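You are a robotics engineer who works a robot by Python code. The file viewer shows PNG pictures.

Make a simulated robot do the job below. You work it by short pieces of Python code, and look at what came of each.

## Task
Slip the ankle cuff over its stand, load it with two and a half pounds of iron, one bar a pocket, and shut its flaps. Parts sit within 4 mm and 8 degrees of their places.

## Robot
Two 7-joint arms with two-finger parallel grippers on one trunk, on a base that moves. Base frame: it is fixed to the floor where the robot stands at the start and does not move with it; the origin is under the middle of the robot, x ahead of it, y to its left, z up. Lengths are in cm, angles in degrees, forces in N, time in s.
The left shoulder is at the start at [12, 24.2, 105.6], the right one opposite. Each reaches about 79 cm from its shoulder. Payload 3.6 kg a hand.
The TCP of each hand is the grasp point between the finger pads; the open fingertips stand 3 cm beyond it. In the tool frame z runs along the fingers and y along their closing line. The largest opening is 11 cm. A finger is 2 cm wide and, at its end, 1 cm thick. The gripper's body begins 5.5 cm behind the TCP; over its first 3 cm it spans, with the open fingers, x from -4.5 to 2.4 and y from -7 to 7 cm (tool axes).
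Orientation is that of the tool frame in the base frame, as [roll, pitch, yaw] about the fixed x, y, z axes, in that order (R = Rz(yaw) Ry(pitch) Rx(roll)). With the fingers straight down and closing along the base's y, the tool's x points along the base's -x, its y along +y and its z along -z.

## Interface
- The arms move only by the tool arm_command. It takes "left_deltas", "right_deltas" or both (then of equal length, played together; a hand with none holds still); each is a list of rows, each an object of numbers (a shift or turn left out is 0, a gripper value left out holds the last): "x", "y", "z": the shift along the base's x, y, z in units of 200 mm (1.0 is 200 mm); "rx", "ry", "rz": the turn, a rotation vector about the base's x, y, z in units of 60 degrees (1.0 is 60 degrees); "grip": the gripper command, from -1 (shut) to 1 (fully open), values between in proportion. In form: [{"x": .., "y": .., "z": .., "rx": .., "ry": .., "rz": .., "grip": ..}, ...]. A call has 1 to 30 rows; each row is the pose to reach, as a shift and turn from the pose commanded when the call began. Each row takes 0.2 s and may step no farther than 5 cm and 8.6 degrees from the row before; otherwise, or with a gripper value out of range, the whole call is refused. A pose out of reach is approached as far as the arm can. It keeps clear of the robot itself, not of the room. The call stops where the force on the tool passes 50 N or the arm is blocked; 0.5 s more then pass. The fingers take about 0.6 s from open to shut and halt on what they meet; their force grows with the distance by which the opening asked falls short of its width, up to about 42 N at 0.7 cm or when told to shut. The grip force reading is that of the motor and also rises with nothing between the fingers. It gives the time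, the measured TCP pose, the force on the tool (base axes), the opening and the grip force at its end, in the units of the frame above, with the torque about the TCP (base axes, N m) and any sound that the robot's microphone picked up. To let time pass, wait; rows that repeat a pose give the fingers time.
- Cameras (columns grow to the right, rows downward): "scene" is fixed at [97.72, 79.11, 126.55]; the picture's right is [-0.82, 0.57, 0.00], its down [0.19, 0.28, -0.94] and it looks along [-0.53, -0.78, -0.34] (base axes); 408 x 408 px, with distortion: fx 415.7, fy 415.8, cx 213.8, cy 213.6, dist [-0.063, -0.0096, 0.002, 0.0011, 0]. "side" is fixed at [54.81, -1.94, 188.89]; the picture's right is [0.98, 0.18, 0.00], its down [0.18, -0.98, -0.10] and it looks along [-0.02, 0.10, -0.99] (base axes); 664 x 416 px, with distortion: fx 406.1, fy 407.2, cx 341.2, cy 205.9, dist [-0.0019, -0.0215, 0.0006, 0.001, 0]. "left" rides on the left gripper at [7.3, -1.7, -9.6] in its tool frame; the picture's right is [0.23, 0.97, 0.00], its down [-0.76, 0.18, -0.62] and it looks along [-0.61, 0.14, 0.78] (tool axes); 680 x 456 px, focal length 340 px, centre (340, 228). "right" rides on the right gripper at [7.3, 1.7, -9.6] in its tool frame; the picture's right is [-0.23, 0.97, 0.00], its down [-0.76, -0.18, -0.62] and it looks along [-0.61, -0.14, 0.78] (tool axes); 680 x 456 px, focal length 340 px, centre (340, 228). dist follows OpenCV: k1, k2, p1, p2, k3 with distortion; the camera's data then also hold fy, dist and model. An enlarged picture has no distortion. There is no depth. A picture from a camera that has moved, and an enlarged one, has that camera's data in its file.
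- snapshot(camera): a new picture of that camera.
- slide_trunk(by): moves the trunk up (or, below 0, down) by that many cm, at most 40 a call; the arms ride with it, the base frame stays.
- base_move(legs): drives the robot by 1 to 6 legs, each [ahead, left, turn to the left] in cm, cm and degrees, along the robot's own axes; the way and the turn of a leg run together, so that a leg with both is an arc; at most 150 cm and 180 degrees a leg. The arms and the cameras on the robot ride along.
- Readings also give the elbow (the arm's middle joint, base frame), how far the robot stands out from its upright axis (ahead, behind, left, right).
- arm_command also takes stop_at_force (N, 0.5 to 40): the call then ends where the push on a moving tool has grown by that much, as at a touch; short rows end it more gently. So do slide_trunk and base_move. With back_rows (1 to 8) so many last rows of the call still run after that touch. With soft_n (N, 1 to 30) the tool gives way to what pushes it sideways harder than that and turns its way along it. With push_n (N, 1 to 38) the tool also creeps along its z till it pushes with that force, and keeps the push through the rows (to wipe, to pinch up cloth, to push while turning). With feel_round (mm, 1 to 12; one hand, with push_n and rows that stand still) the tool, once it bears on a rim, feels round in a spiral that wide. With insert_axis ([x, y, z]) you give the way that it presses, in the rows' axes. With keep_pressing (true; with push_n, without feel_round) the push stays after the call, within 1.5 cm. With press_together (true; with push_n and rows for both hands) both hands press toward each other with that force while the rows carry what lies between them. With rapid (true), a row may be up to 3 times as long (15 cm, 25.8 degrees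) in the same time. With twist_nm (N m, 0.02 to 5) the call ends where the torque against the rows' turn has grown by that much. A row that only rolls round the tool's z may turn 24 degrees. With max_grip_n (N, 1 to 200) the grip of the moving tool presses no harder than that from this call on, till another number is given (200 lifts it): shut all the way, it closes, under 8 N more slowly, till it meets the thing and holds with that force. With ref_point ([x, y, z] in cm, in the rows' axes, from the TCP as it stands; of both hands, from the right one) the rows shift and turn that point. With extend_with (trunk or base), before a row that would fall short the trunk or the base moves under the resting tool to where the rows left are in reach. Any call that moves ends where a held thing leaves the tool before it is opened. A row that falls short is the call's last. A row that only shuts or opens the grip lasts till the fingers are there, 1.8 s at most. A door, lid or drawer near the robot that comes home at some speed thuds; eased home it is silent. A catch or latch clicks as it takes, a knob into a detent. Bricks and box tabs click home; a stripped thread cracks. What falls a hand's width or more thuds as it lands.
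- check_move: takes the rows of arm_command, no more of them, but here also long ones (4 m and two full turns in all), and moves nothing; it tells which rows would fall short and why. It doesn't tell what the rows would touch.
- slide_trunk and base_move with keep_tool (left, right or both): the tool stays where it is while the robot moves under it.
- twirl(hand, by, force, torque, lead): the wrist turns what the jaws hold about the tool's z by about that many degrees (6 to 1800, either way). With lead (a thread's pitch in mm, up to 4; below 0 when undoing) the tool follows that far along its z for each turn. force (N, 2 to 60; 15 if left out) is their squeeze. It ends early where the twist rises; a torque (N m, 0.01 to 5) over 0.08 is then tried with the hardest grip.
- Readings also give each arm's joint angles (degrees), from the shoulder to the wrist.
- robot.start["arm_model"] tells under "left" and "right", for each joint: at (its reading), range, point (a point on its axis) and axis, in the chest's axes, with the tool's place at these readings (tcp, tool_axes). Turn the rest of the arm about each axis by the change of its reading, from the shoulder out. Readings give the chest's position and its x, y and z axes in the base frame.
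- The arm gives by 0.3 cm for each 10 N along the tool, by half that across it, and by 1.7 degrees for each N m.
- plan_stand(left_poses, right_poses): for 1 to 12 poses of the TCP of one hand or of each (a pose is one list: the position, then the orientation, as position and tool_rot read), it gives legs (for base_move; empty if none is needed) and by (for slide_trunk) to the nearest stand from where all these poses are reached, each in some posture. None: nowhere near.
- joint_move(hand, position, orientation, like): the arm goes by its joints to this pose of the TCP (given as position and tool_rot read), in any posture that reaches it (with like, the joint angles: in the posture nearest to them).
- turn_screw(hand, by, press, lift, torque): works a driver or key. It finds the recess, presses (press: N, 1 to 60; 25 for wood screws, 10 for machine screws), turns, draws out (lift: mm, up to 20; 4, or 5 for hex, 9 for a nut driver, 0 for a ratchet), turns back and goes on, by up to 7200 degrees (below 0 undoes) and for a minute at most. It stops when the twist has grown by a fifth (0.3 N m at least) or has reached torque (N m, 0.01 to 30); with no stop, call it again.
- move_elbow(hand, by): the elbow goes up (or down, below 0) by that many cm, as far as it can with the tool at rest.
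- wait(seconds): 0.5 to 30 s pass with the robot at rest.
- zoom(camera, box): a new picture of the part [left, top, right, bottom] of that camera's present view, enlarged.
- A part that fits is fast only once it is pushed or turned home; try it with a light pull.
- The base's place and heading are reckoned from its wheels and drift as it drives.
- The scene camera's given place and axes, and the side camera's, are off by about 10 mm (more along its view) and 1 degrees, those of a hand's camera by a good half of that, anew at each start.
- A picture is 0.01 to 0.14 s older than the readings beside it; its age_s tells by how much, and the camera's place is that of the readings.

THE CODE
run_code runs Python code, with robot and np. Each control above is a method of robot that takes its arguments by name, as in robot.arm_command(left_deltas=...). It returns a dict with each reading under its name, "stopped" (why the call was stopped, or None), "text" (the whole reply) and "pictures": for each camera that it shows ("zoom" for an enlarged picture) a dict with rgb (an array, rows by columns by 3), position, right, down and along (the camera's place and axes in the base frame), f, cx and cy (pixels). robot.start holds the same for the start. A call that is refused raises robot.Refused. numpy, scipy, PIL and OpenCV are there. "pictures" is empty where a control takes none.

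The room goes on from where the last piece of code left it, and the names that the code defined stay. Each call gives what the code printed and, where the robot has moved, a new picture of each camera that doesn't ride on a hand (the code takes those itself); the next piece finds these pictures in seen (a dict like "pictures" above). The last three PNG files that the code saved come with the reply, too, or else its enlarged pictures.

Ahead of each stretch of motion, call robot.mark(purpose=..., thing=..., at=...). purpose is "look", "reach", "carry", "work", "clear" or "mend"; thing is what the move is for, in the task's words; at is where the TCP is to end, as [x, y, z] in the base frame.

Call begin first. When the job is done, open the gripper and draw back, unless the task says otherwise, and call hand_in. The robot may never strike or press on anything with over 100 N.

Request:
begin()

```text
The code runs in /workdir/runs/start0.
clock: 0.0
left_position: [31.13, 15.8, 118.44]
left_tool_rot: [-180.0, -0.2, -180.0]
left_contact_force: [0.2, 1.0, -0.4]
left_torque: [-0.02, 0.01, -0.04]
left_opening: 11.02
left_gripper_force: 0.1
left_joint angles: [151.3, 39.1, -72.4, 112.7, -94.6, 146.5, -147.8]
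left_elbow: [29.94, 41.84, 124.58]
right_position: [39.81, -10.63, 113.09]
right_tool_rot: [179.9, -0.1, -179.9]
right_contact_force: [0.5, 0.3, 0.3]
right_torque: [0.01, -0.03, 0.03]
right_opening: 10.98
right_gripper_force: 0.2
right_joint angles: [149.3, 30.9, -89.1, 106.3, -91.6, 125.2, -144.1]
right_elbow: [32.5, -37.67, 124.92]
trunk travel left (down, up): [-17.5, 58.8]
robot x, y, heading: [0.14, 0.02, -0.1]
stands out: [45.6, 27.0, 48.6, 43.5]
chest position: [10.36, -0.03, 106.12]
chest axes: [[0.9595, 0.0, -0.2818], [0.0, 1.0, 0.0], [0.2818, 0.0, 0.9595]]
at 0 s; pictures: scene, side
```

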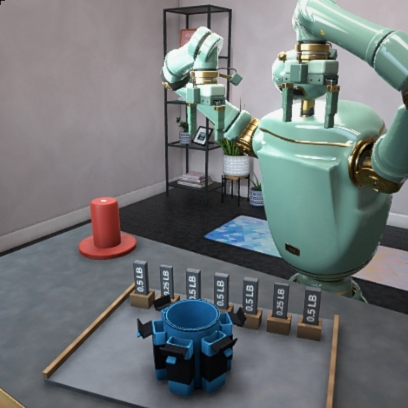

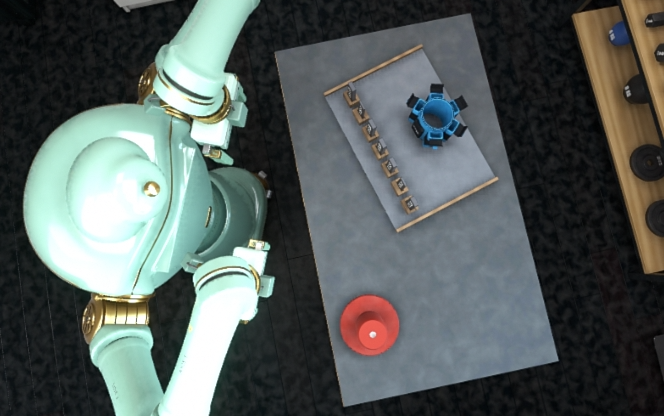

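```python
from PIL import Image
import cv2
print(robot.start.keys())
for k,v in robot.start['pictures'].items():
    print(k,{a:b for a,b in v.items() if a!='rgb'})
def save(p,n): Image.fromarray(p['rgb']).save(n)
z1=robot.zoom(camera='scene',box=[120,280,260,408]); print(z1['text'])
z1=z1['pictures']['zoom']; save(z1,'z1.png'); print({a:b for a,b in z1.items() if a!='rgb'}, z1['rgb'].shape)
z2=robot.zoom(camera='side',box=[390,70,485,165])['pictures']['zoom']; save(z2,'z2.png')
z3=robot.zoom(camera='scene',box=[120,240,340,350])['pictures']['zoom']; save(z3,'z3.png')
```

```text
dict_keys(['stopped', 'text', 'clock', 'left_position', 'left_tool_rot', 'left_contact_force', 'left_torque', 'left_opening', 'left_gripper_force', 'left_joint angles', 'left_elbow', 'right_position', 'right_tool_rot', 'right_contact_force', 'right_torque', 'right_opening', 'right_gripper_force', 'right_joint angles', 'right_elbow', 'trunk travel left (down, up)', 'robot x, y, heading', 'stands out', 'chest position', 'chest axes', 'pictures', 'arm_model'])
scene {'position': array([ 97.72,  79.11, 126.55]), 'right': array([-0.8233,  0.5676,  0.    ]), 'down': array([ 0.1915,  0.2777, -0.9414]), 'along': array([-0.5343, -0.7751, -0.3373]), 'f': 415.7, 'cx': 213.8, 'cy': 213.6, 'fy': 415.8, 'dist': array([-0.063 , -0.0096,  0.002 ,  0.0011,  0.    ]), 'model': 'radial', 'age_s': 0.053}
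right {'position': array([ 32.59,  -8.82, 122.68]), 'right': array([ 2.280e-01,  9.737e-01, -9.000e-04]), 'down': array([ 0.7624, -0.178 ,  0.6222]), 'along': array([ 0.6057, -0.1425, -0.7828]), 'f': 340.4, 'cx': 340.0, 'cy': 228.0, 'age_s': 0.053}
left {'position': array([ 23.82,  14.17, 128.3 ]), 'right': array([-0.2289,  0.9734, -0.0016]), 'down': array([0.7627, 0.1804, 0.621 ]), 'along': array([ 0.6049,  0.141 , -0.7837]), 'f': 340.4, 'cx': 340.0, 'cy': 228.0, 'age_s': 0.026}
side {'position': array([ 54.81,  -1.94, 188.89]), 'right': array([0.9834, 0.1815, 0.    ]), 'down': array([ 0.1806, -0.9783, -0.1014]), 'along': array([-0.0184,  0.0997, -0.9948]), 'f': 406.1, 'cx': 341.2, 'cy': 205.9, 'fy': 407.2, 'dist': array([-0.0019, -0.0215,  0.0006,  0.001 ,  0.    ]), 'model': 'radial', 'age_s': 0.098}
2.87 times; it has an f, cx and cy of its own
{'position': array([ 97.72,  79.11, 126.55]), 'right': array([-0.8233,  0.5676,  0.    ]), 'down': array([ 0.1915,  0.2777, -0.9414]), 'along': array([-0.5343, -0.7751, -0.3373]), 'f': 1192.2, 'cx': 274.0, 'cy': -174.5, 'age_s': 0.053} (408, 408, 3)
at 0 s; pictures: z1.png, z2.png, z3.png
```

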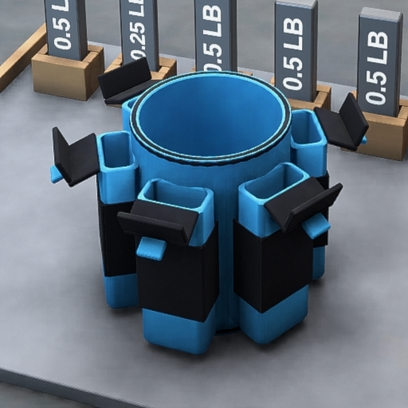

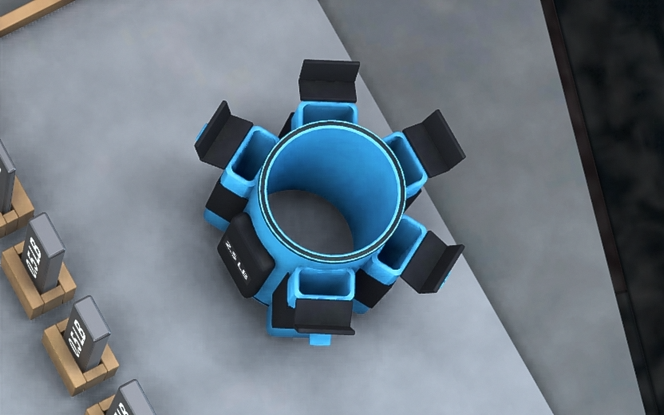

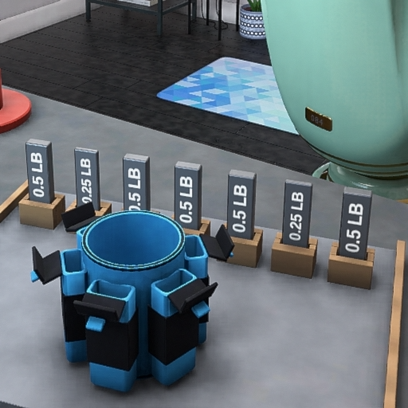

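```python
z=robot.zoom(camera='side',box=[400,85,470,155])['pictures']['zoom']; save(z,'z1.png'); print(z['rgb'].shape,z['f'])
l=robot.snapshot(camera='left')['pictures']['left']; save(l,'z2.png')
r=robot.snapshot(camera='right')['pictures']['right']; save(r,'z3.png')
print(robot.start['arm_model'])
```

```text
(415, 664, 3) 2407.2
{'left': {'at': [151.3, 39.05, -72.39, 112.74, -94.58, 146.55, -147.75], 'range': [[-66.0, 170.0], [-23.0, 147.0], [-147.0, 147.0], [2.0, 144.0], [-164.0, 164.0], [-164.0, 164.0], [-172.0, 172.0]], 'point': [[1.93, 17.37, 0.01], [1.93, 24.17, 0.01], [5.42, 30.06, 6.39], [13.62, 41.67, 23.23], [13.51, 33.99, 29.11], [11.1, 15.85, 36.08], [12.65, 15.84, 30.81]], 'axis': [[0.0, -1.0, 0.0], [-0.8774, 0.0, 0.4797], [-0.3725, -0.63, -0.6814], [0.9277, -0.2349, -0.29], [0.1231, 0.9262, -0.3563], [0.3015, 0.734, 0.6085], [-0.281, 0.0012, 0.9597]], 'slides': [False, False, False, False, False, False, False], 'tcp': [16.44, 15.83, 17.85], 'tool_axes': [[-0.9597, -0.0023, -0.281], [-0.0018, 1.0, -0.0018], [0.281, -0.0012, -0.9597]]}, 'right': {'at': [149.28, 30.86, -89.09, 106.34, -91.56, 125.18, -144.1], 'range': [[-66.0, 170.0], [-23.0, 147.0], [-147.0, 147.0], [2.0, 144.0], [-164.0, 164.0], [-164.0, 164.0], [-172.0, 172.0]], 'point': [[1.93, -17.37, 0.01], [1.93, -24.17, 0.01], [6.03, -28.98, 6.92], [16.32, -37.68, 24.36], [18.81, -29.49, 28.85], [21.06, -10.53, 33.22], [22.61, -10.53, 27.94]], 'axis': [[0.0, -1.0, 0.0], [0.86, 0.0, -0.5103], [0.4381, -0.513, 0.7382], [-0.864, -0.0136, 0.5033], [0.1148, 0.968, 0.2233], [-0.3465, 0.7015, -0.6228], [0.2815, 0.0001, -0.9596]], 'slides': [False, False, False, False, False, False, False], 'tcp': [26.41, -10.53, 14.99], 'tool_axes': [[-0.9596, 0.0, -0.2815], [-0.0001, 1.0, 0.0001], [0.2815, 0.0001, -0.9596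]]}}
at 0 s; pictures: z1.png, z2.png, z3.png
```

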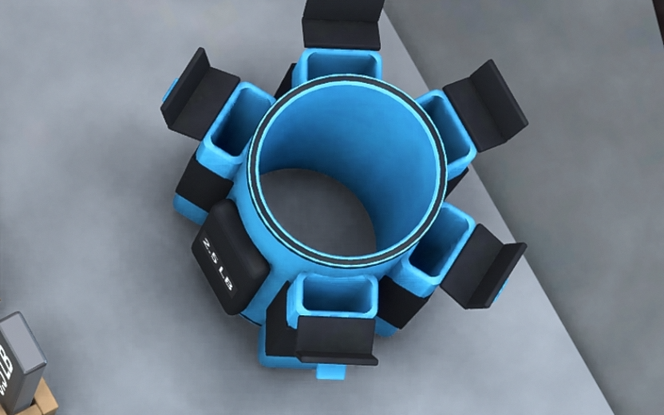

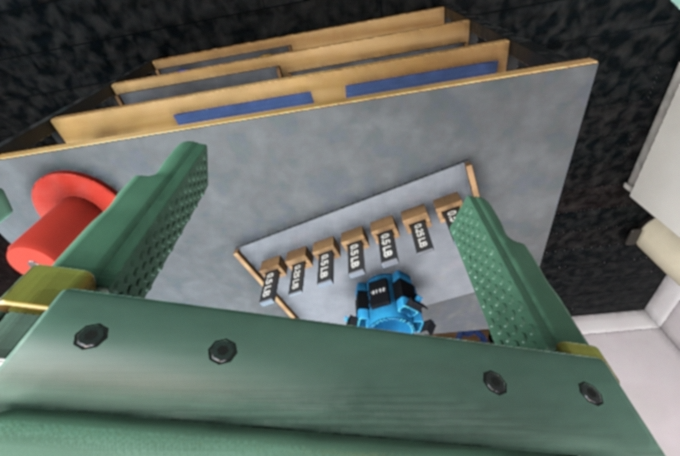

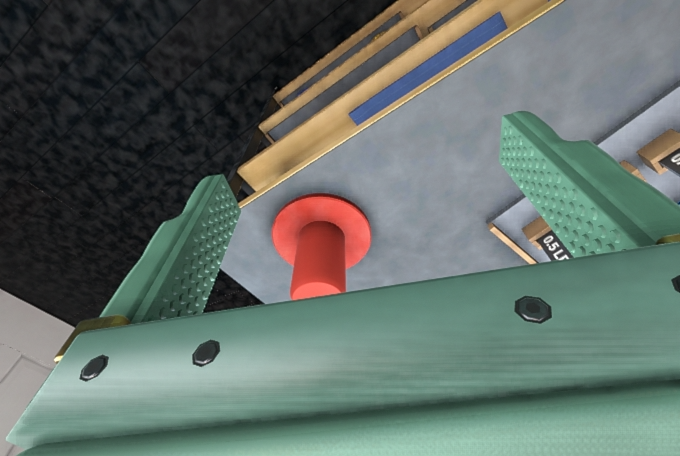

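```python
P={}
def zm(name,cam,box):
    p=robot.zoom(camera=cam,box=box)['pictures']['zoom']; P[name]=p; save(p,name+'.png'); print(name,p['rgb'].shape,p['f'],p['cx'],p['cy']); return p
zm('L_cuff','left',[330,255,450,335])
zm('L_bars','left',[240,180,480,320])
zm('R_stand','right',[240,180,420,300]);
```

```text
L_cuff (456, 680, 3) 1929.0 56.7 -151.7
L_bars (456, 680, 3) 964.5 283.3 165.7
R_stand (456, 680, 3) 1286.0 377.8 182.7
at 0 s; pictures: L_cuff.png, L_bars.png, R_stand.png
```

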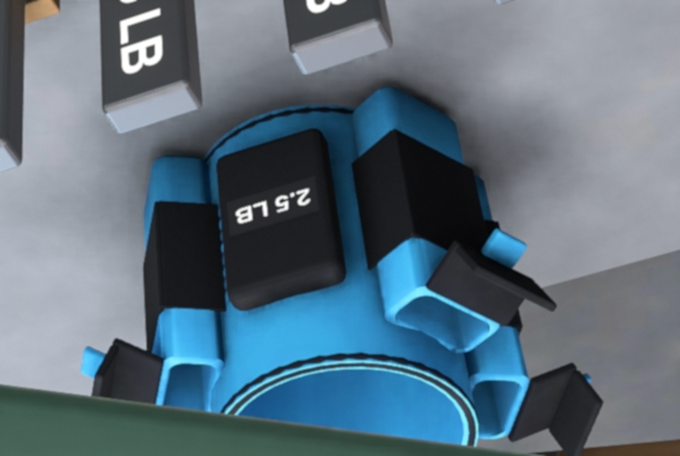

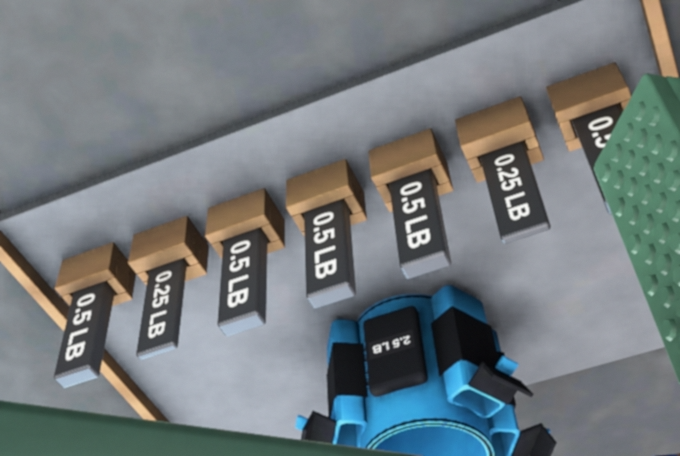

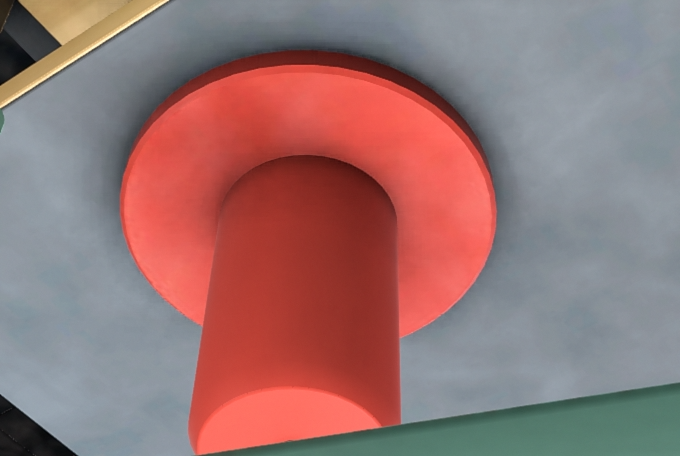

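```python
zm('S_stand','side',[325,285,415,365])
zm('C_stand','scene',[70,190,145,265])
zm('S_bars','side',[320,75,440,225]);
```

```text
S_stand (415, 664, 3) 2110.5 182.6 -409.8
C_stand (408, 408, 3) 2223.4 776.7 129.5
S_bars (415, 664, 3) 1125.8 224.4 362.2
at 0 s; pictures: S_stand.png, C_stand.png, S_bars.png
```

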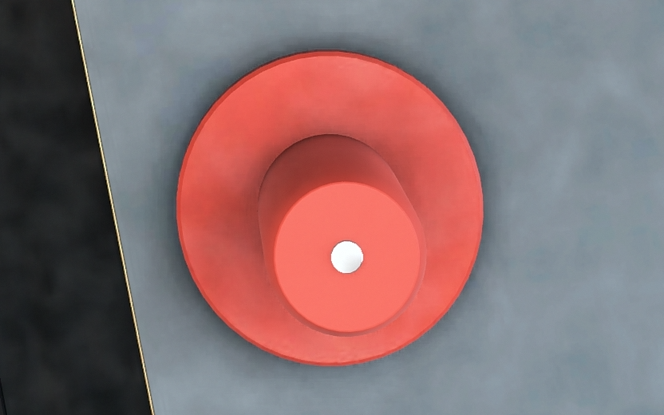

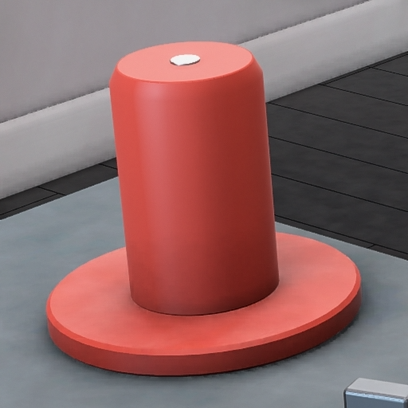

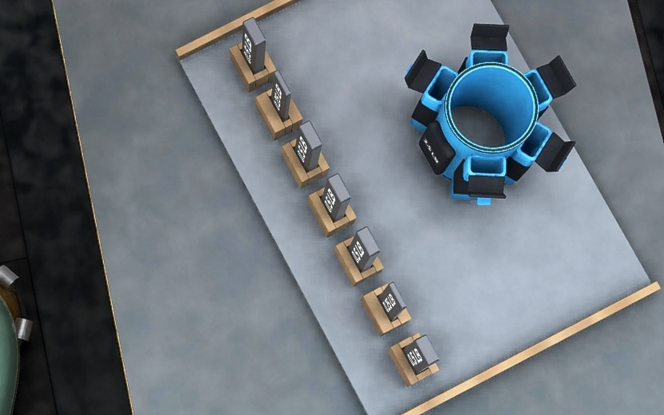

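```python
def ray(p,u,v):
    if 'dist' in p and p.get('dist') is not None:
        K=np.array([[p['f'],0,p['cx']],[0,p.get('fy',p['f']),p['cy']],[0,0,1]])
        x,y=cv2.undistortPoints(np.array([[[u,v]]],float),K,np.array(p['dist']))[0,0]
    else:
        x=(u-p['cx'])/p['f']; y=(v-p['cy'])/p['f']
    d=np.array(p['along'])+x*np.array(p['right'])+y*np.array(p['down'])
    return np.array(p['position'],float), d/np.linalg.norm(d)
def tri(*obs):
    A=np.zeros((3,3));b=np.zeros(3);R=[]
    for p,u,v in obs:
        o,d=ray(p,u,v);M=np.eye(3)-np.outer(d,d);A+=M;b+=M@o;R.append((o,M))
    X=np.linalg.solve(A,b)
    return X,[round(float(np.linalg.norm(M@(X-o))),2) for o,M in R]
def onz(p,u,v,z):
    o,d=ray(p,u,v); return o+d*(z-o[2])/d[2]
def proj(p,X):
    X=np.atleast_2d(X)-np.array(p['position']); z=X@np.array(p['along'])
    x=X@np.array(p['right'])/z; y=X@np.array(p['down'])/z
    if p.get('dist') is not None:
        k1,k2,p1,p2,k3=p['dist']; r2=x*x+y*y; g=1+k1*r2+k2*r2*r2+k3*r2**3
        x,y=x*g+2*p1*x*y+p2*(r2+2*x*x), y*g+p1*(r2+2*y*y)+2*p2*x*y
    return np.stack([p['cx']+p['f']*x,p['cy']+p.get('fy',p['f'])*y],1)
np.set_printoptions(precision=2,suppress=True,linewidth=150)
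print('stand top',tri((P['S_stand'],347,257),(P['C_stand'],185,59.5),(P['R_stand'],292,444)))
print('stand top',tri((P['S_stand'],347,257),(P['C_stand'],185,59.5)))
zm('C_cuff','scene',[128,285,252,405]); zm('S_cuff','side',[400,80,472,152]); zm('C_bars','scene',[125,245,245,335]); 
```

```text
stand top (array([ 64.7 , -19.45,  94.37]), [0.84, 0.82, 0.13])
stand top (array([ 64.66, -19.59,  94.31]), [0.82, 0.82])
C_cuff (408, 408, 3) 1347.6 282.9 -226.7
S_cuff (415, 664, 3) 2342.0 -215.0 725.2
C_bars (408, 408, 3) 1403.1 302.2 -55.3
at 0 s; pictures: C_cuff.png, S_cuff.png, C_bars.png
```

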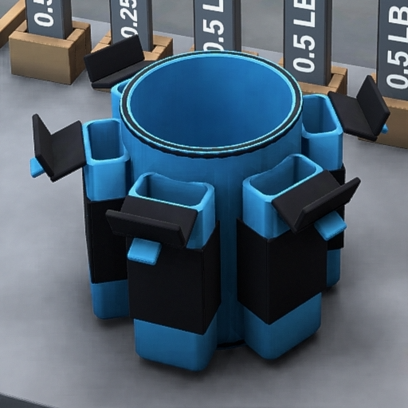

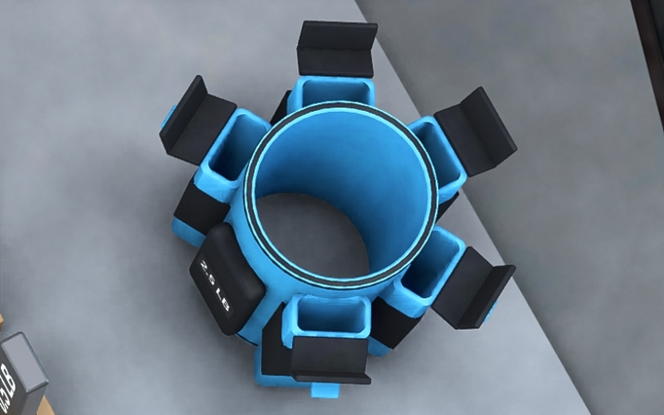

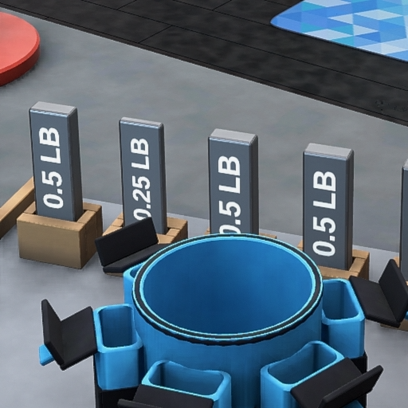

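```python
S0=robot.start['pictures']['side']; C0=robot.start['pictures']['scene']; L0=l; R0=r
# cuff rim centre
print('rim',tri((P['S_cuff'],341,195),(P['C_cuff'],211,103)))
# bar tops
sb=[(254,31),(283,86),(312,133),(339,186),(367,241),(396,296),(426,350)]
lb=[None,(525,235),(426,264),(331,294),(242,322),(157,351),(78,376)]
cb=[None,None,None,(329,148),(233,133),(142,121),(53,106)]
for i in range(7):
    o=[(P['S_bars'],*sb[i])]
    if lb[i]: o.append((P['L_bars'],*lb[i]))
    if cb[i]: o.append((P['C_bars'],*cb[i]))
    if len(o)>1: print(i,tri(*o))
print('table corner',tri((S0,275.5,52),(L0,597,61)))
print('tray corner',tri((S0,398,232),(L0,235,254),(R0,488,223)))
for z in (79,80,81):
    print(z,[onz(S0,u,v,z)[:2] for u,v in [(275.5,52),(343,405),(558,361),(470,14)]])
zm('C_hands','scene',[170,50,350,140])
zm('S_all','side',[260,0,570,416]);
```

```text
rim (array([71.59, 34.51, 92.43]), [0.59, 0.59])
1 (array([53.58, 33.43, 91.73]), [0.38, 0.38])
2 (array([56.93, 29.51, 91.49]), [0.15, 0.15])
3 (array([59.77, 25.34, 91.72]), [0.49, 0.24, 0.68])
4 (array([63.  , 21.01, 91.73]), [0.57, 0.24, 0.68])
5 (array([66.31, 16.74, 91.72]), [0.64, 0.36, 0.78])
6 (array([69.6 , 12.52, 91.79]), [0.67, 0.3, 0.73])
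table corner (array([26.58, 48.43, 80.35]), [0.39, 0.39])
tray corner (array([68.45,  5.17, 82.77]), [0.54, 0.55, 0.82])
79 [array([26.51, 48.7 ]), array([ 62.61, -41.74]), array([116.15, -20.74]), array([79.03, 70.  ])]
80 [array([26.76, 48.24]), array([ 62.54, -41.38]), array([115.59, -20.56]), array([78.81, 69.35])]
81 [array([27.02, 47.78]), array([ 62.46, -41.01]), array([115.03, -20.39]), array([78.59, 68.69])]
C_hands (408, 408, 3) 926.2 98.9 472.2
S_all (415, 664, 3) 403.2 313.5 205.6
at 0 s; pictures: C_hands.png, S_all.png
```

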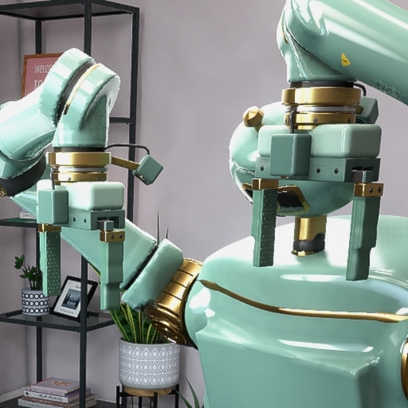

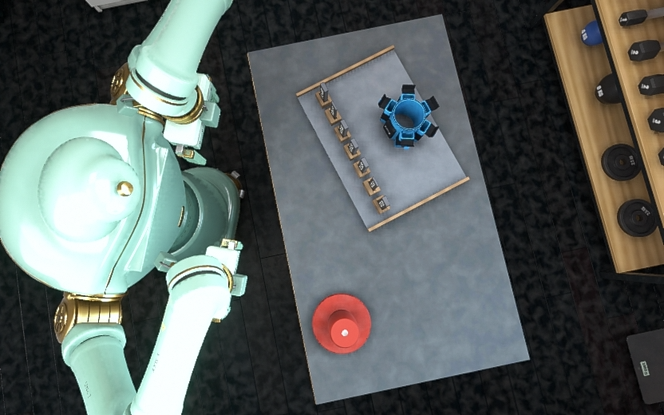

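```python
def big(name,s=2,box=None,out=None,grid=True):
    im=Image.fromarray(P[name]['rgb'])
    if box: im=im.crop(box)
    else: box=(0,0,im.width,im.height)
    im=im.resize((int(im.width*s),int(im.height*s)),Image.BICUBIC)
    im.save(out or name+'_big.png')
zm('C_f1','scene',[132,305,196,369]); zm('C_f2','scene',[188,295,252,359]); zm('L_f','left',[375,270,445,335])
import os
for n in ['C_f1','C_f2']: big(n,2,out=n+'.png')
big('L_f',1.5,out='L_f.png')
```

```text
C_f1 (408, 408, 3) 2594.5 517.9 -571.5
C_f2 (408, 408, 3) 2618.9 164.9 -513.7
L_f (456, 680, 3) 2388.1 -151.1 -294.6
at 0 s; pictures: C_f1.png, C_f2.png, L_f.png
```

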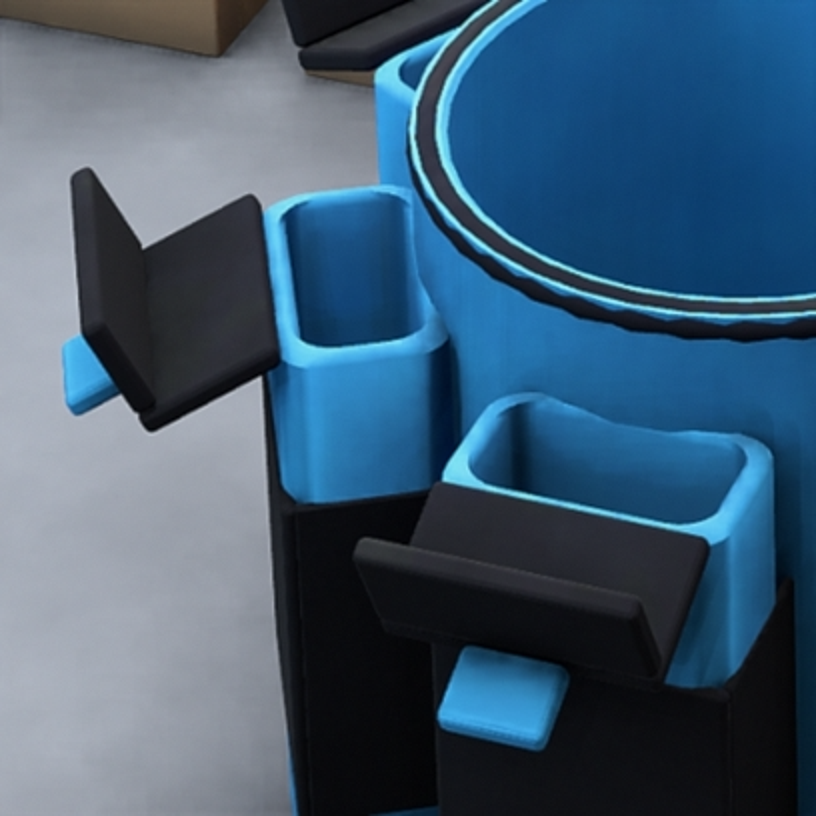

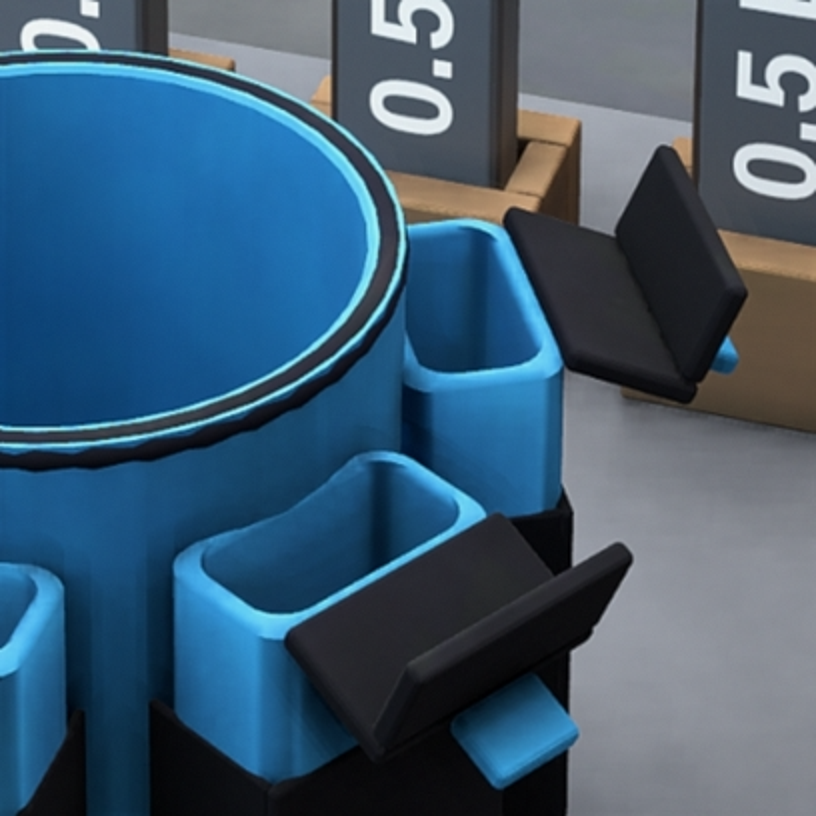

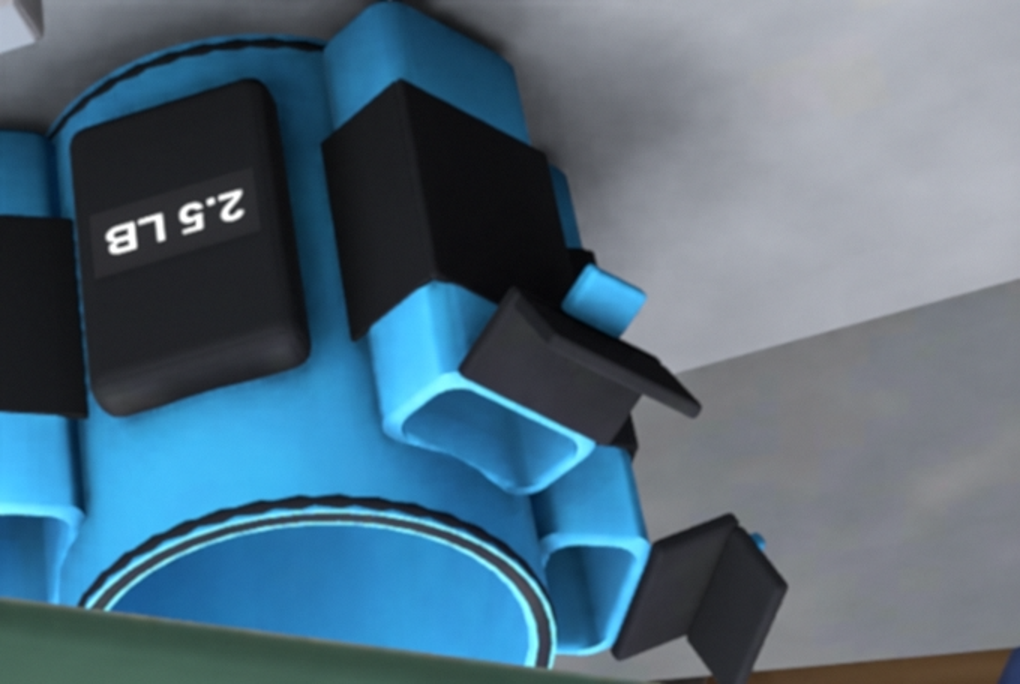

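```python
from scipy.optimize import least_squares
from scipy.spatial.transform import Rotation as Rot
def adj(p,d):
    q=dict(p); R=Rot.from_rotvec(np.radians(d[3:6])).as_matrix()
    q['position']=np.array(p['position'])+d[:3]
    for k in('right','down','along'): q[k]=R@np.array(p[k])
    return q
obs=[]
def add(n,s,k,**pts):
    for key,uv in pts.items(): obs.append((n,k,key[0],1 if key[1]=='p' else -1,(np.array(uv,float)+0.5)/s-0.5))
add('C_f1',2,-2,Ap=(278,362),Am=(255,197),Bp=(155,405),Bm=(145,250),Cp=(92,330),Cm=(82,172),Ep=(148,424),Dp=(72,408),Dm=(67,343))
add('C_f1',2,-1,Am=(437,483),Ap=(708,540),Cm=(360,545),Cp=(638,605),Dm=(440,722),Dp=(543,743))
add('C_f2',2,0,Am=(287,634),Ap=(500,514),Cm=(412,668),Cp=(628,550),Dm=(498,785),Dp=(578,737),Em=(378,755))
add('C_f2',2,1,Am=(572,368),Ap=(510,210),Bm=(688,378),Bp=(618,237),Cm=(741,293),Cp=(667,150),Em=(690,397))
add('S_cuff',1,0,Ap=(298,75),Am=(373,77),Bp=(299,47),Bm=(372,50),Cp=(303,22),Cm=(377,25))
add('S_cuff',1,-1,Ap=(433,115),Am=(470,178),Cp=(482,87),Cm=(517,150))
add('S_cuff',1,-2,Ap=(470,247),Am=(432,310),Cp=(514,266),Cm=(477,328))
add('S_cuff',1,-3,Ap=(368,339),Am=(293,336),Cp=(370,381),Cm=(295,378),Dp=(338,397),Dm=(312,396))
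add('S_cuff',1,1,Am=(237,103),Ap=(198,166),Cm=(199,76),Cp=(160,137))
add('L_f',1.5,1,Ap=(462,371),Am=(602,444),Cp=(549,340),Cm=(698,412),Dp=(595,266),Dm=(645,294))
add('L_f',1.5,0,Ap=(655,545),Am=(617,658),Cp=(785,587))
# rim: the dark stripe on the top
def stripe(n,guess):
    g=P[n]['rgb'].astype(float).sum(2); out=[]
    return out
rim={'S_cuff':[(340,105),(248,196),(434,195),(342,285)],'C_f1':[(426/2,130/2),(560/2,277/2),(760/2,309/2),(470/2,30/2)],'C_f2':[(30/2,58/2),(393/2,230/2),(30/2,437/2),(250/2,388/2),(280/2,115/2)],'L_f':[(330/1.5,514/1.5),(545/1.5,640/1.5),(100/1.5,598/1.5)]}
keys='ABCDE'
def cpt(c,yaw,k,r,t,z):
    a=np.radians(yaw+60*k); return np.array([c[0]+r*np.cos(a)-t*np.sin(a),c[1]+r*np.sin(a)+t*np.cos(a),c[2]+z])
def unpack(x):
    c=x[:3];yaw=x[3];rr=x[4];g={k:x[5+3*i:8+3*i] for i,k in enumerate(keys)};d={k:x[20+6*i:26+6*i] for i,k in enumerate('CSL')}
    return c,yaw,rr,g,d
def res(x):
    c,yaw,rr,g,d=unpack(x);o=[]
    for n,k,key,s,uv in obs:
        r,z,w=g[key]; o+=list((proj(adj(P[n],d[n[0]]),cpt(c,yaw,k,r,s*w,z))[0]-uv)/1.5)
    for n,pts in rim.items():
        q=adj(P[n],d[n[0]])
        for u,v in pts: o.append((np.linalg.norm(onz(q,u,v,c[2])[:2]-c[:2])-rr)/0.04)
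    for k,s in zip('CSL',(1,1,.6)): o+=list(d[k]/s/0.6)
    return np.array(o)
x0=np.r_[71.6,34.5,92.4,100,3.9, 6.1,-2,1.5, 7.4,-2.4,1.5, 8,-1,1.5, 8.5,-3,.5, 7.5,-2.6,1.5, np.zeros(18)]
f=least_squares(res,x0); c,yaw,rr,g,d=unpack(f.x); print(c,yaw,rr); print(g); print(d); print(np.sqrt(np.mean(f.fun**2)))
cuff0=(c,yaw); G=g; D0=d
```

```text
[71.43 34.25 93.37] 98.0900401593013 3.860249926990584
{'A': array([ 5.76, -1.44,  1.58]), 'B': array([ 7.13, -1.9 ,  1.52]), 'C': array([ 7.74, -0.78,  1.56]), 'D': array([ 8.03, -2.49,  0.58]), 'E': array([ 7.2 , -2.12,  1.54])}
{'C': array([ 0.2 , -0.18,  0.35, -0.22,  0.39,  0.55]), 'S': array([ 0.37,  0.08, -0.46,  0.23,  0.4 ,  0.22]), 'L': array([-0.2 ,  0.04,  0.04, -0.08, -0.21, -0.16])}
0.8259858519615964
at 0 s; pictures: none, as the robot has not moved
```

```python
def loc(X,k,c=c,yaw=yaw):
    a=np.radians(yaw+60*k); v=X-c; return np.array([v[0]*np.cos(a)+v[1]*np.sin(a),-v[0]*np.sin(a)+v[1]*np.cos(a),v[2]])
A={n:adj(P[n],D0[n[0]]) for n in P if n[0] in 'CSL'}
zp=c[2]-1.5
print('pocket -80 side:');  
for nm,uv in dict(inL=(298,315),inR=(364,316),inOut=(330,331),inIn=(330,299),outL=(290,315),outR=(371,316),outO=(330,337)).items(): print(nm,loc(onz(A['S_cuff'],*uv,zp),-3))
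print('pocket -20 scene:')
for nm,uv in dict(near=(360,348),far=(345,198),outer=(288,270),inner=(418,265),nearO=(360,364),farO=(345,188)).items(): print(nm,loc(onz(A['C_f1'],uv[0]/2,uv[1]/2,zp),-2))
print('pocket 40 scene:')
for nm,uv in dict(l=(478,450),r=(737,478),outer=(590,505),inner=(620,433),lo=(462,445),ro=(760,485)).items(): print(nm,loc(onz(A['C_f1'],uv[0]/2,uv[1]/2,zp),-1))
print('ring radii',[np.linalg.norm(onz(A['S_cuff'],u,v,c[2])[:2]-c[:2]).round(2) for u,v in [(244,196),(255,196),(438,195),(427,195),(340,101),(340,111)]])
# bottom of the cuff: inner bottom edge in the side view
for z in (81,82,83,84): print(z,[np.linalg.norm(onz(A['S_cuff'],u,v,z)[:2]-c[:2]).round(2) for u,v in [(300,193),(345,211),(367,262)]])
print('stand top',tri((A['S_stand'],347,257),(A['C_stand'],185,59.5),(P['R_stand'],292,444)))
for i in range(7):
    o=[(A['S_bars'],*sb[i])]
    if lb[i]: o.append((A['L_bars'],*lb[i]))
    if cb[i]: o.append((A['C_bars'],*cb[i]))
    if len(o)>1: print(i,tri(*o))
zm('C_b2','scene',[120,252,190,322]); big('C_b2',2,out='C_b2.png')
zm('S_b2','side',[375,160,445,225]); big('S_b2',1.5,out='S_b2.png')
zm('C_low','scene',[145,335,215,405]); big('C_low',2,out='C_low.png')
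```

```text
pocket -80 side:
inL [ 4.79 -1.38 -1.5 ]
inR [ 4.71  1.4  -1.5 ]
inOut [ 5.42 -0.02 -1.5 ]
inIn [ 4.04 -0.05 -1.5 ]
outL [ 4.8  -1.72 -1.5 ]
outR [ 4.7   1.69 -1.5 ]
outO [ 5.68 -0.02 -1.5 ]
pocket -20 scene:
near [ 4.83  1.51 -1.5 ]
far [ 4.73 -1.46 -1.5 ]
outer [ 5.5  -0.15 -1.5 ]
inner [ 4.03  0.06 -1.5 ]
nearO [ 4.85  1.81 -1.5 ]
farO [ 4.72 -1.66 -1.5 ]
pocket 40 scene:
l [ 5.01 -1.42 -1.5 ]
r [ 4.58  1.43 -1.5 ]
outer [ 5.51  0.1  -1.5 ]
inner [ 4.25 -0.07 -1.5 ]
lo [ 4.98 -1.62 -1.5 ]
ro [ 4.62  1.71 -1.5 ]
ring radii [np.float64(4.06), np.float64(3.6), np.float64(4.04), np.float64(3.58), np.float64(4.05), np.float64(3.62)]
81 [np.float64(4.42), np.float64(4.63), np.float64(4.19)]
82 [np.float64(4.04), np.float64(4.22), np.float64(3.88)]
83 [np.float64(3.67), np.float64(3.81), np.float64(3.59)]
84 [np.float64(3.3), np.float64(3.4), np.float64(3.33)]
stand top (array([ 64.88, -19.31,  94.9 ]), [0.23, 0.41, 0.48])
1 (array([53.2 , 33.34, 92.31]), [0.15, 0.15])
2 (array([56.51, 29.44, 92.11]), [0.08, 0.08])
3 (array([59.64, 25.08, 92.39]), [0.1, 0.09, 0.07])
4 (array([62.9 , 20.81, 92.37]), [0.02, 0.09, 0.1])
5 (array([66.24, 16.6 , 92.33]), [0.07, 0.07, 0.03])
6 (array([69.55, 12.43, 92.37]), [0.06, 0.11, 0.11])
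C_b2 (408, 408, 3) 2399.1 545.4 -221.7
S_b2 (415, 664, 3) 2599.5 -108.3 293.2
C_low (408, 408, 3) 2349.7 398.3 -688.8
at 0 s; pictures: C_b2.png, S_b2.png, C_low.png
```

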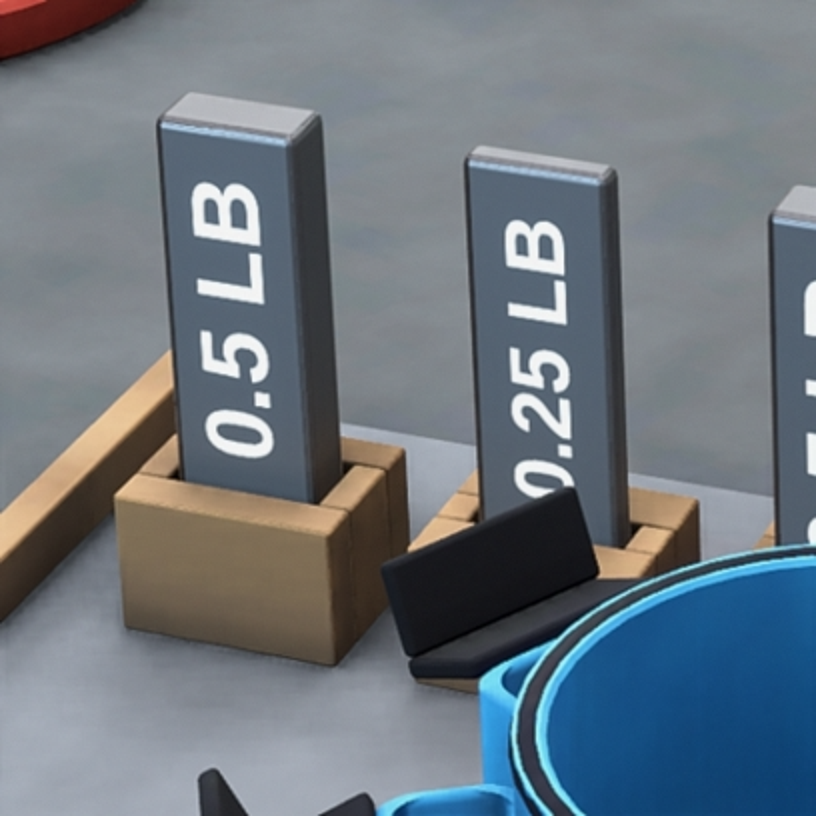

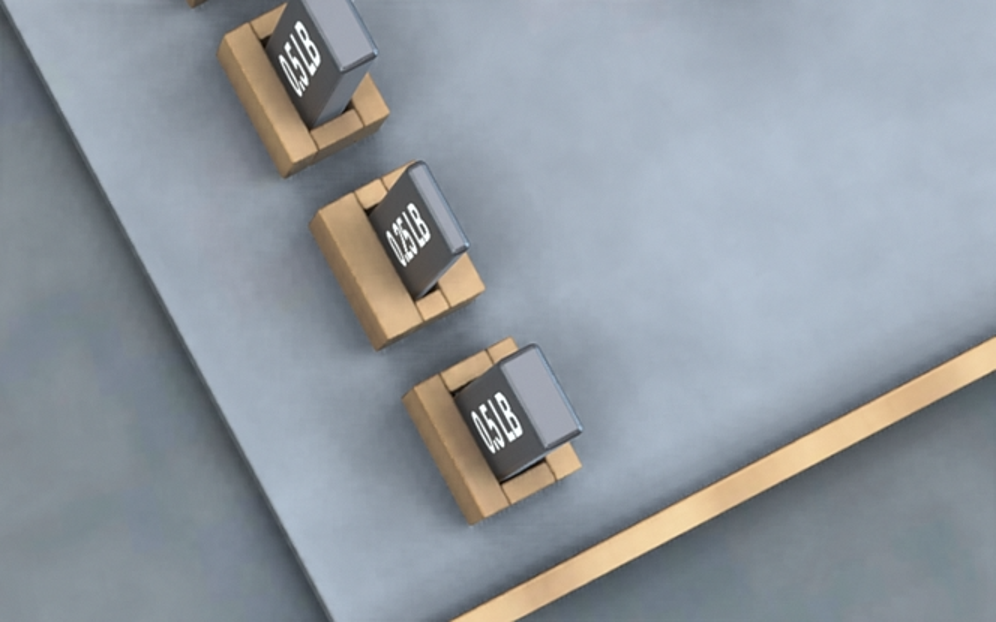

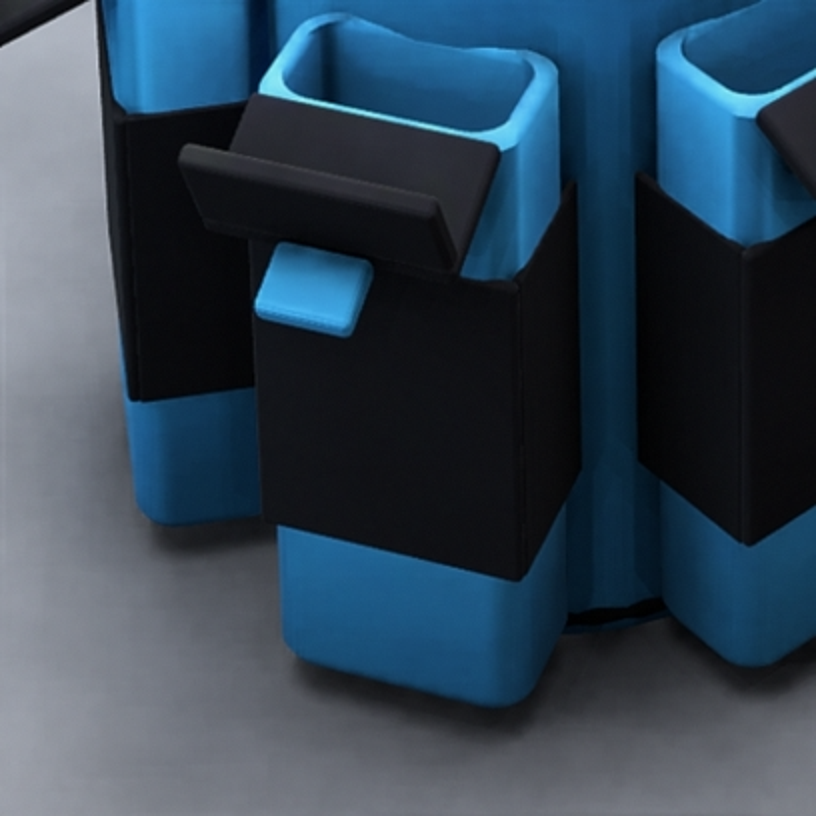

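```python
A={n:adj(P[n],D0[n[0]]) for n in P if n[0] in 'CSL'}
q=[onz(A['S_b2'],u/1.5,v/1.5,92.3) for u,v in [(499,361),(537,342),(583,430),(546,451)]]
print('bar top',np.mean(q,0),[np.linalg.norm(q[i]-q[(i+1)%4]).round(2) for i in range(4)],np.degrees(np.arctan2(*(q[2]-q[1]+q[3]-q[0])[[1,0]])))
st=np.array([64.88,-19.31,94.9])
print('post top r',[np.linalg.norm(onz(A['S_stand'],u,v,94.9)[:2]-st[:2]).round(2) for u,v in [(274,257),(420,257),(347,183),(347,331)]])
print('post r',[np.linalg.norm(onz(A['S_stand'],u,v,94.5)[:2]-st[:2]).round(2) for u,v in [(427,257),(347,336)]])
def zat(p,u,v,xy,r):  # height where the ray meets the near side of a cylinder
    o,d=ray(p,u,v); a=d[:2]@d[:2]; b=2*d[:2]@(o[:2]-xy); cc=(o[:2]-xy)@(o[:2]-xy)-r*r
    t=(-b-np.sqrt(b*b-4*a*cc))/2/a; return o+t*d
print('base top',zat(A['C_stand'],207,314,st[:2],3.45),'table',zat(A['C_stand'],207,376,st[:2],7.5))
print('cuff bottom',zat(A['C_low'],305,316,c[:2],4.05))
for z in (10,20,30): print('base front',onz(P['S_all'],240,205,z),onz(P['S_all'],243,185,z))
AM=robot.start['arm_model']
def fk(side,q,chest_p,chest_R):
    m=AM[side]; R=np.eye(3); t=np.zeros(3); pts=[]
    for i in range(7):
        ax=np.array(m['axis'][i]);ax/=np.linalg.norm(ax);p=np.array(m['point'][i])
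        pts.append(chest_p+chest_R@(R@p+t))
        Ri=Rot.from_rotvec(ax*np.radians(q[i]-m['at'][i])).as_matrix()
        t=t+R@(p-Ri@p); R=R@Ri
    return chest_p+chest_R@(R@np.array(m['tcp'])+t), chest_R@R@np.array(m['tool_axes']).T, pts
CP=np.array(robot.start['chest position']); CR=np.array(robot.start['chest axes']).T
print(fk('right',robot.start['right_joint angles'],CP,CR)[:2])
def pose(p,psi): return [float(p[0]),float(p[1]),float(p[2]),180.,0.,float((psi+180)%360-180)]   # psi: heading of the tool's x (camera side)
poses=[pose([71.4,34.3,95.2],128),pose([71.4,34.3,110],128),pose([64.9,-19.3,110],128),pose([64.9,-19.3,95],128),pose([50,37.6,94.4],218),pose([69.5,12.4,94.4],218),pose([50,37.6,108],218),pose([69,-22,95],-30),pose([64,-27,95],90)]
print(robot.plan_stand(right_poses=poses)['text']); print(robot.plan_stand(left_poses=poses)['text'])
```

```text
bar top [69.64 12.46 92.3 ] [np.float64(1.06), np.float64(2.46), np.float64(1.06), np.float64(2.51)] -52.80461615926554
post top r [np.float64(2.93), np.float64(3.36), np.float64(3.19), np.float64(3.03)]
post r [np.float64(3.7), np.float64(3.33)]
base top [ 66.14 -16.1   83.71] table [ 67.65 -12.34  82.38]
cuff bottom [72.96 38.   83.06]
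base front [19.21 10.3  10.  ] [18.73 19.38 10.  ]
base front [21.2   9.62 20.  ] [20.75 18.19 20.  ]
base front [23.19  8.93 30.  ] [22.77 17.   30.  ]
(array([ 39.95, -10.58, 113.09]), array([[-1.,  0.,  0.],
       [ 0.,  1.,  0.],
       [-0.,  0., -1.]]))
legs: [[7.5, 7.5, 0.0], [0.0, 0.0, 60.0]]
by: 0.0
legs: [[22.5, -15.0, 0.0], [0.0, 0.0, -15.0]]
by: 10.0
at 0 s; pictures: scene, side
```

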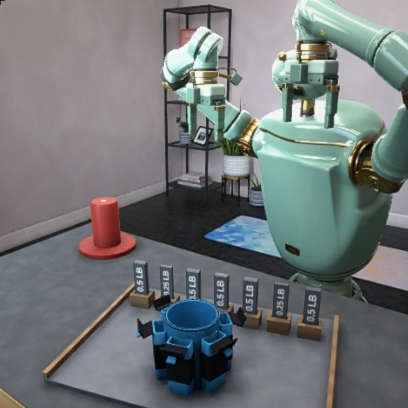

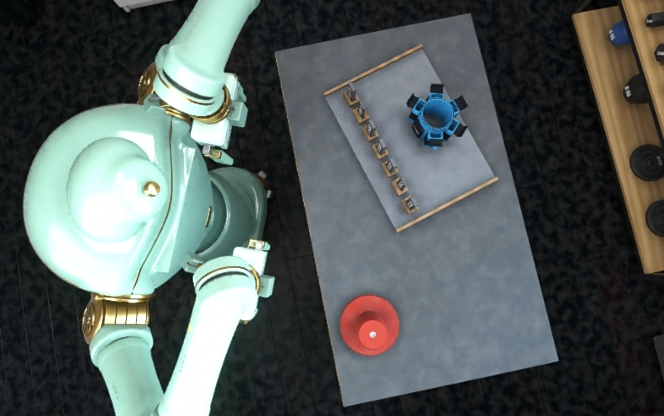

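```python
def Rtool(psi):
    a=np.radians(psi); x=np.array([np.cos(a),np.sin(a),0]); z=np.array([0,0,-1.]); return np.stack([x,np.cross(z,x),z],1)
rng=np.array(AM['right']['range'])
def ik(p,R,q0,cp,cr,w=0.02,qref=None):
    qref=np.array(q0) if qref is None else qref
    def r(q):
        t,Rt,_=fk('right',q,cp,cr)
        return np.r_[(t-p)*10,np.degrees(Rot.from_matrix(Rt@R.T).as_rotvec())*5,w*(q-qref)]
    s=least_squares(r,np.clip(q0,rng[:,0]+3.1,rng[:,1]-3.1),bounds=(rng[:,0]+3,rng[:,1]-3)); return s.x,np.linalg.norm(s.fun[:6])/10
def chest(b):
    Rz=Rot.from_euler('z',b[2],degrees=True).as_matrix(); return np.array([b[0],b[1],0])+Rz@(CP-np.array([.14,.02,0])),Rz@CR
q0=np.array(robot.start['right_joint angles'])
for b in [(9,8,45),(8,14,30)]:
    cp,cr=chest(b); print('base',b,'shoulder',fk('right',q0,cp,cr)[2][1],'tcp',fk('right',q0,cp,cr)[0])
    for nm,p in [('cuff',[71.4,34.3,95.2]),('cuffhi',[71.4,34.3,110]),('bar0',[50,37.6,94.4]),('bar6',[69.5,12.4,94.4]),('stand',[64.9,-19.3,95]),('standhi',[64.9,-19.3,107])]:
        q,e=ik(np.array(p),Rtool(b[2]+120),q0,cp,cr)
        print(nm,q.round(0),round(e,2),'elbow',fk('right',q,cp,cr)[2][3],' psi at j7=0:',)
cp,cr=chest((9,8,45))
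for psi in (100,130,160): print(psi,ik(np.array([64.9,-19.3,95]),Rtool(psi),q0,cp,cr))
```

```text
base (9, 8, 45) shoulder [ 34.66  -0.59 105.59] tcp [ 44.65  28.65 113.09]
cuff [ 125.   36. -105.   74. -110.  110. -119.] 0.0 elbow [ 64.24   6.26 113.4 ]  psi at j7=0:
cuffhi [ 141.   26. -112.   56. -108.  129. -140.] 0.0 elbow [ 60.14   8.77 121.26]  psi at j7=0:
bar0 [ 121.   26.  -94.  103. -112.  109.  -79.] 0.0 elbow [ 62.64  11.56 112.82]  psi at j7=0:
bar6 [ 135.   77. -108.  113. -121.  119. -125.] 0.0 elbow [ 62.06 -15.31 109.53]  psi at j7=0:
stand [  78.  138.  -68.  117. -102.  100. -169.] 0.01 elbow [ 38.03 -29.78 116.48]  psi at j7=0:
standhi [  66.  144.  -48.  113.  -92.  107. -169.] 3.9 elbow [ 36.86 -26.81 122.62]  psi at j7=0:
base (8, 14, 30) shoulder [ 30.57  -0.94 105.59] tcp [ 47.78  24.72 113.09]
cuff [ 122.   18. -103.   61. -108.  110. -114.] 0.0 elbow [ 59.64   7.86 113.31]  psi at j7=0:
cuffhi [ 137.    7. -111.   37. -107.  131. -139.] 0.0 elbow [ 54.9   12.11 120.43]  psi at j7=0:
bar0 [ 120.   14.  -92.   98. -112.  109.  -71.] 0.0 elbow [ 59.    10.09 112.81]  psi at j7=0:
bar6 [ 130.   59. -106.  103. -114.  111. -114.] 0.0 elbow [ 58.2  -14.22 112.12]  psi at j7=0:
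stand [ 109.  108.  -76.  109. -135.  134. -169.] 0.0 elbow [ 39.64 -30.94 105.96]  psi at j7=0:
standhi [  49.  126.  -27.   98.  -98.  118. -169.] 0.01 elbow [ 37.32 -26.99 121.66]  psi at j7=0:
100 (array([ 111.52,  129.8 ,  -75.23,  116.62, -137.43,  138.7 , -120.71]), np.float64(0.0008789295025976318))
130 (array([ 107.74,  130.47,  -74.1 ,  116.63, -132.54,  133.72, -147.51]), np.float64(0.00087639758730007))
160 (array([  93.69,  133.48,  -70.52,  116.63, -116.81,  116.94, -169.  ]), np.float64(0.00216716233809559))
at 0 s; pictures: none, as the robot has not moved
```

```python
for uv in [(628,187),(680,82),(680,228),(632,238)]:
    print('L',uv,[onz(L0,*uv,z) for z in (0,40,80)])
for uv in [(122,8),(160,2),(113,0)]:
    print('S',uv,[onz(S0,*uv,z) for z in (0,40,80)])
def rows_abs(p0,R0,poses):
    out=[]
    for ps in poses:
        p,R=ps[0],ps[1]; d=(np.array(p)-p0)/20; rv=np.degrees(Rot.from_matrix(R@R0.T).as_rotvec())/60
        row=dict(x=float(d[0]),y=float(d[1]),z=float(d[2]),rx=float(rv[0]),ry=float(rv[1]),rz=float(rv[2]))
        if len(ps)>2 and ps[2] is not None: row['grip']=float(ps[2])
        out.append(row)
    return out
def emu(b,seq):
    Rz=Rot.from_euler('z',b[2],degrees=True).as_matrix()
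    ps=[(Rz.T@(np.array(p)-np.array([b[0],b[1],0])),Rtool(psi-b[2])) for p,psi in seq]
    return robot.check_move(right_deltas=rows_abs(np.array(robot.start['right_position']),Rtool(180),ps))['text']
b=(8,10,38)
print(emu(b,[([71.4,34.3,105],128),([71.4,34.3,95],128),([71.4,34.3,110],128),([64.9,-19.3,110],68),([64.9,-19.3,95],68),([64.9,-19.3,102],68),([50,37.6,102],38),([50,37.6,94],38),([50,37.6,108],38),([64,-14,108],98),([64,-14,95],98),([66,-27,95],98),([72,-22,95],-22),([66,-27,95],-82),([58,-24,95],-142)]))
zm('S_left','side',[60,0,300,150]);
```

```text
L (628, 187) [array([ 71.47, 154.85,   0.  ]), array([ 56.62, 110.99,  40.  ]), array([41.76, 67.13, 80.  ])]
L (680, 82) [array([ 29.82, 140.55,   0.  ]), array([ 27.95, 101.15,  40.  ]), array([26.08, 61.75, 80.  ])]
L (680, 228) [array([ 85.29, 196.05,   0.  ]), array([ 66.13, 139.35,  40.  ]), array([46.96, 82.64, 80.  ])]
L (632, 238) [array([ 95.92, 178.35,   0.  ]), array([ 73.44, 127.17,  40.  ]), array([50.96, 75.98, 80.  ])]
S (122, 8) [array([-73.74,  94.16,   0.  ]), array([-46.52,  73.81,  40.  ]), array([-19.29,  53.46,  80.  ])]
S (160, 2) [array([-55.64, 100.47,   0.  ]), array([-32.25,  78.78,  40.  ]), array([-8.86, 57.09, 80.  ])]
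S (113, 0) [array([-79.32,  97.55,   0.  ]), array([-50.92,  76.48,  40.  ]), array([-22.51,  55.41,  80.  ])]
right hand would fall short: row 4, 5, 6, 7, 10, 11, 12, 13 (row 4: joint 1, 6 at its end (1 is at the shoulder); short by 20.4 cm and 23.0 degrees; another posture of the arm reaches the last pose; with extend_with the robot looks for a place from which the rows are in reach)
S_left (415, 664, 3) 1100.9 775.6 566.1
at 0 s; pictures: scene, side, S_left.png
```

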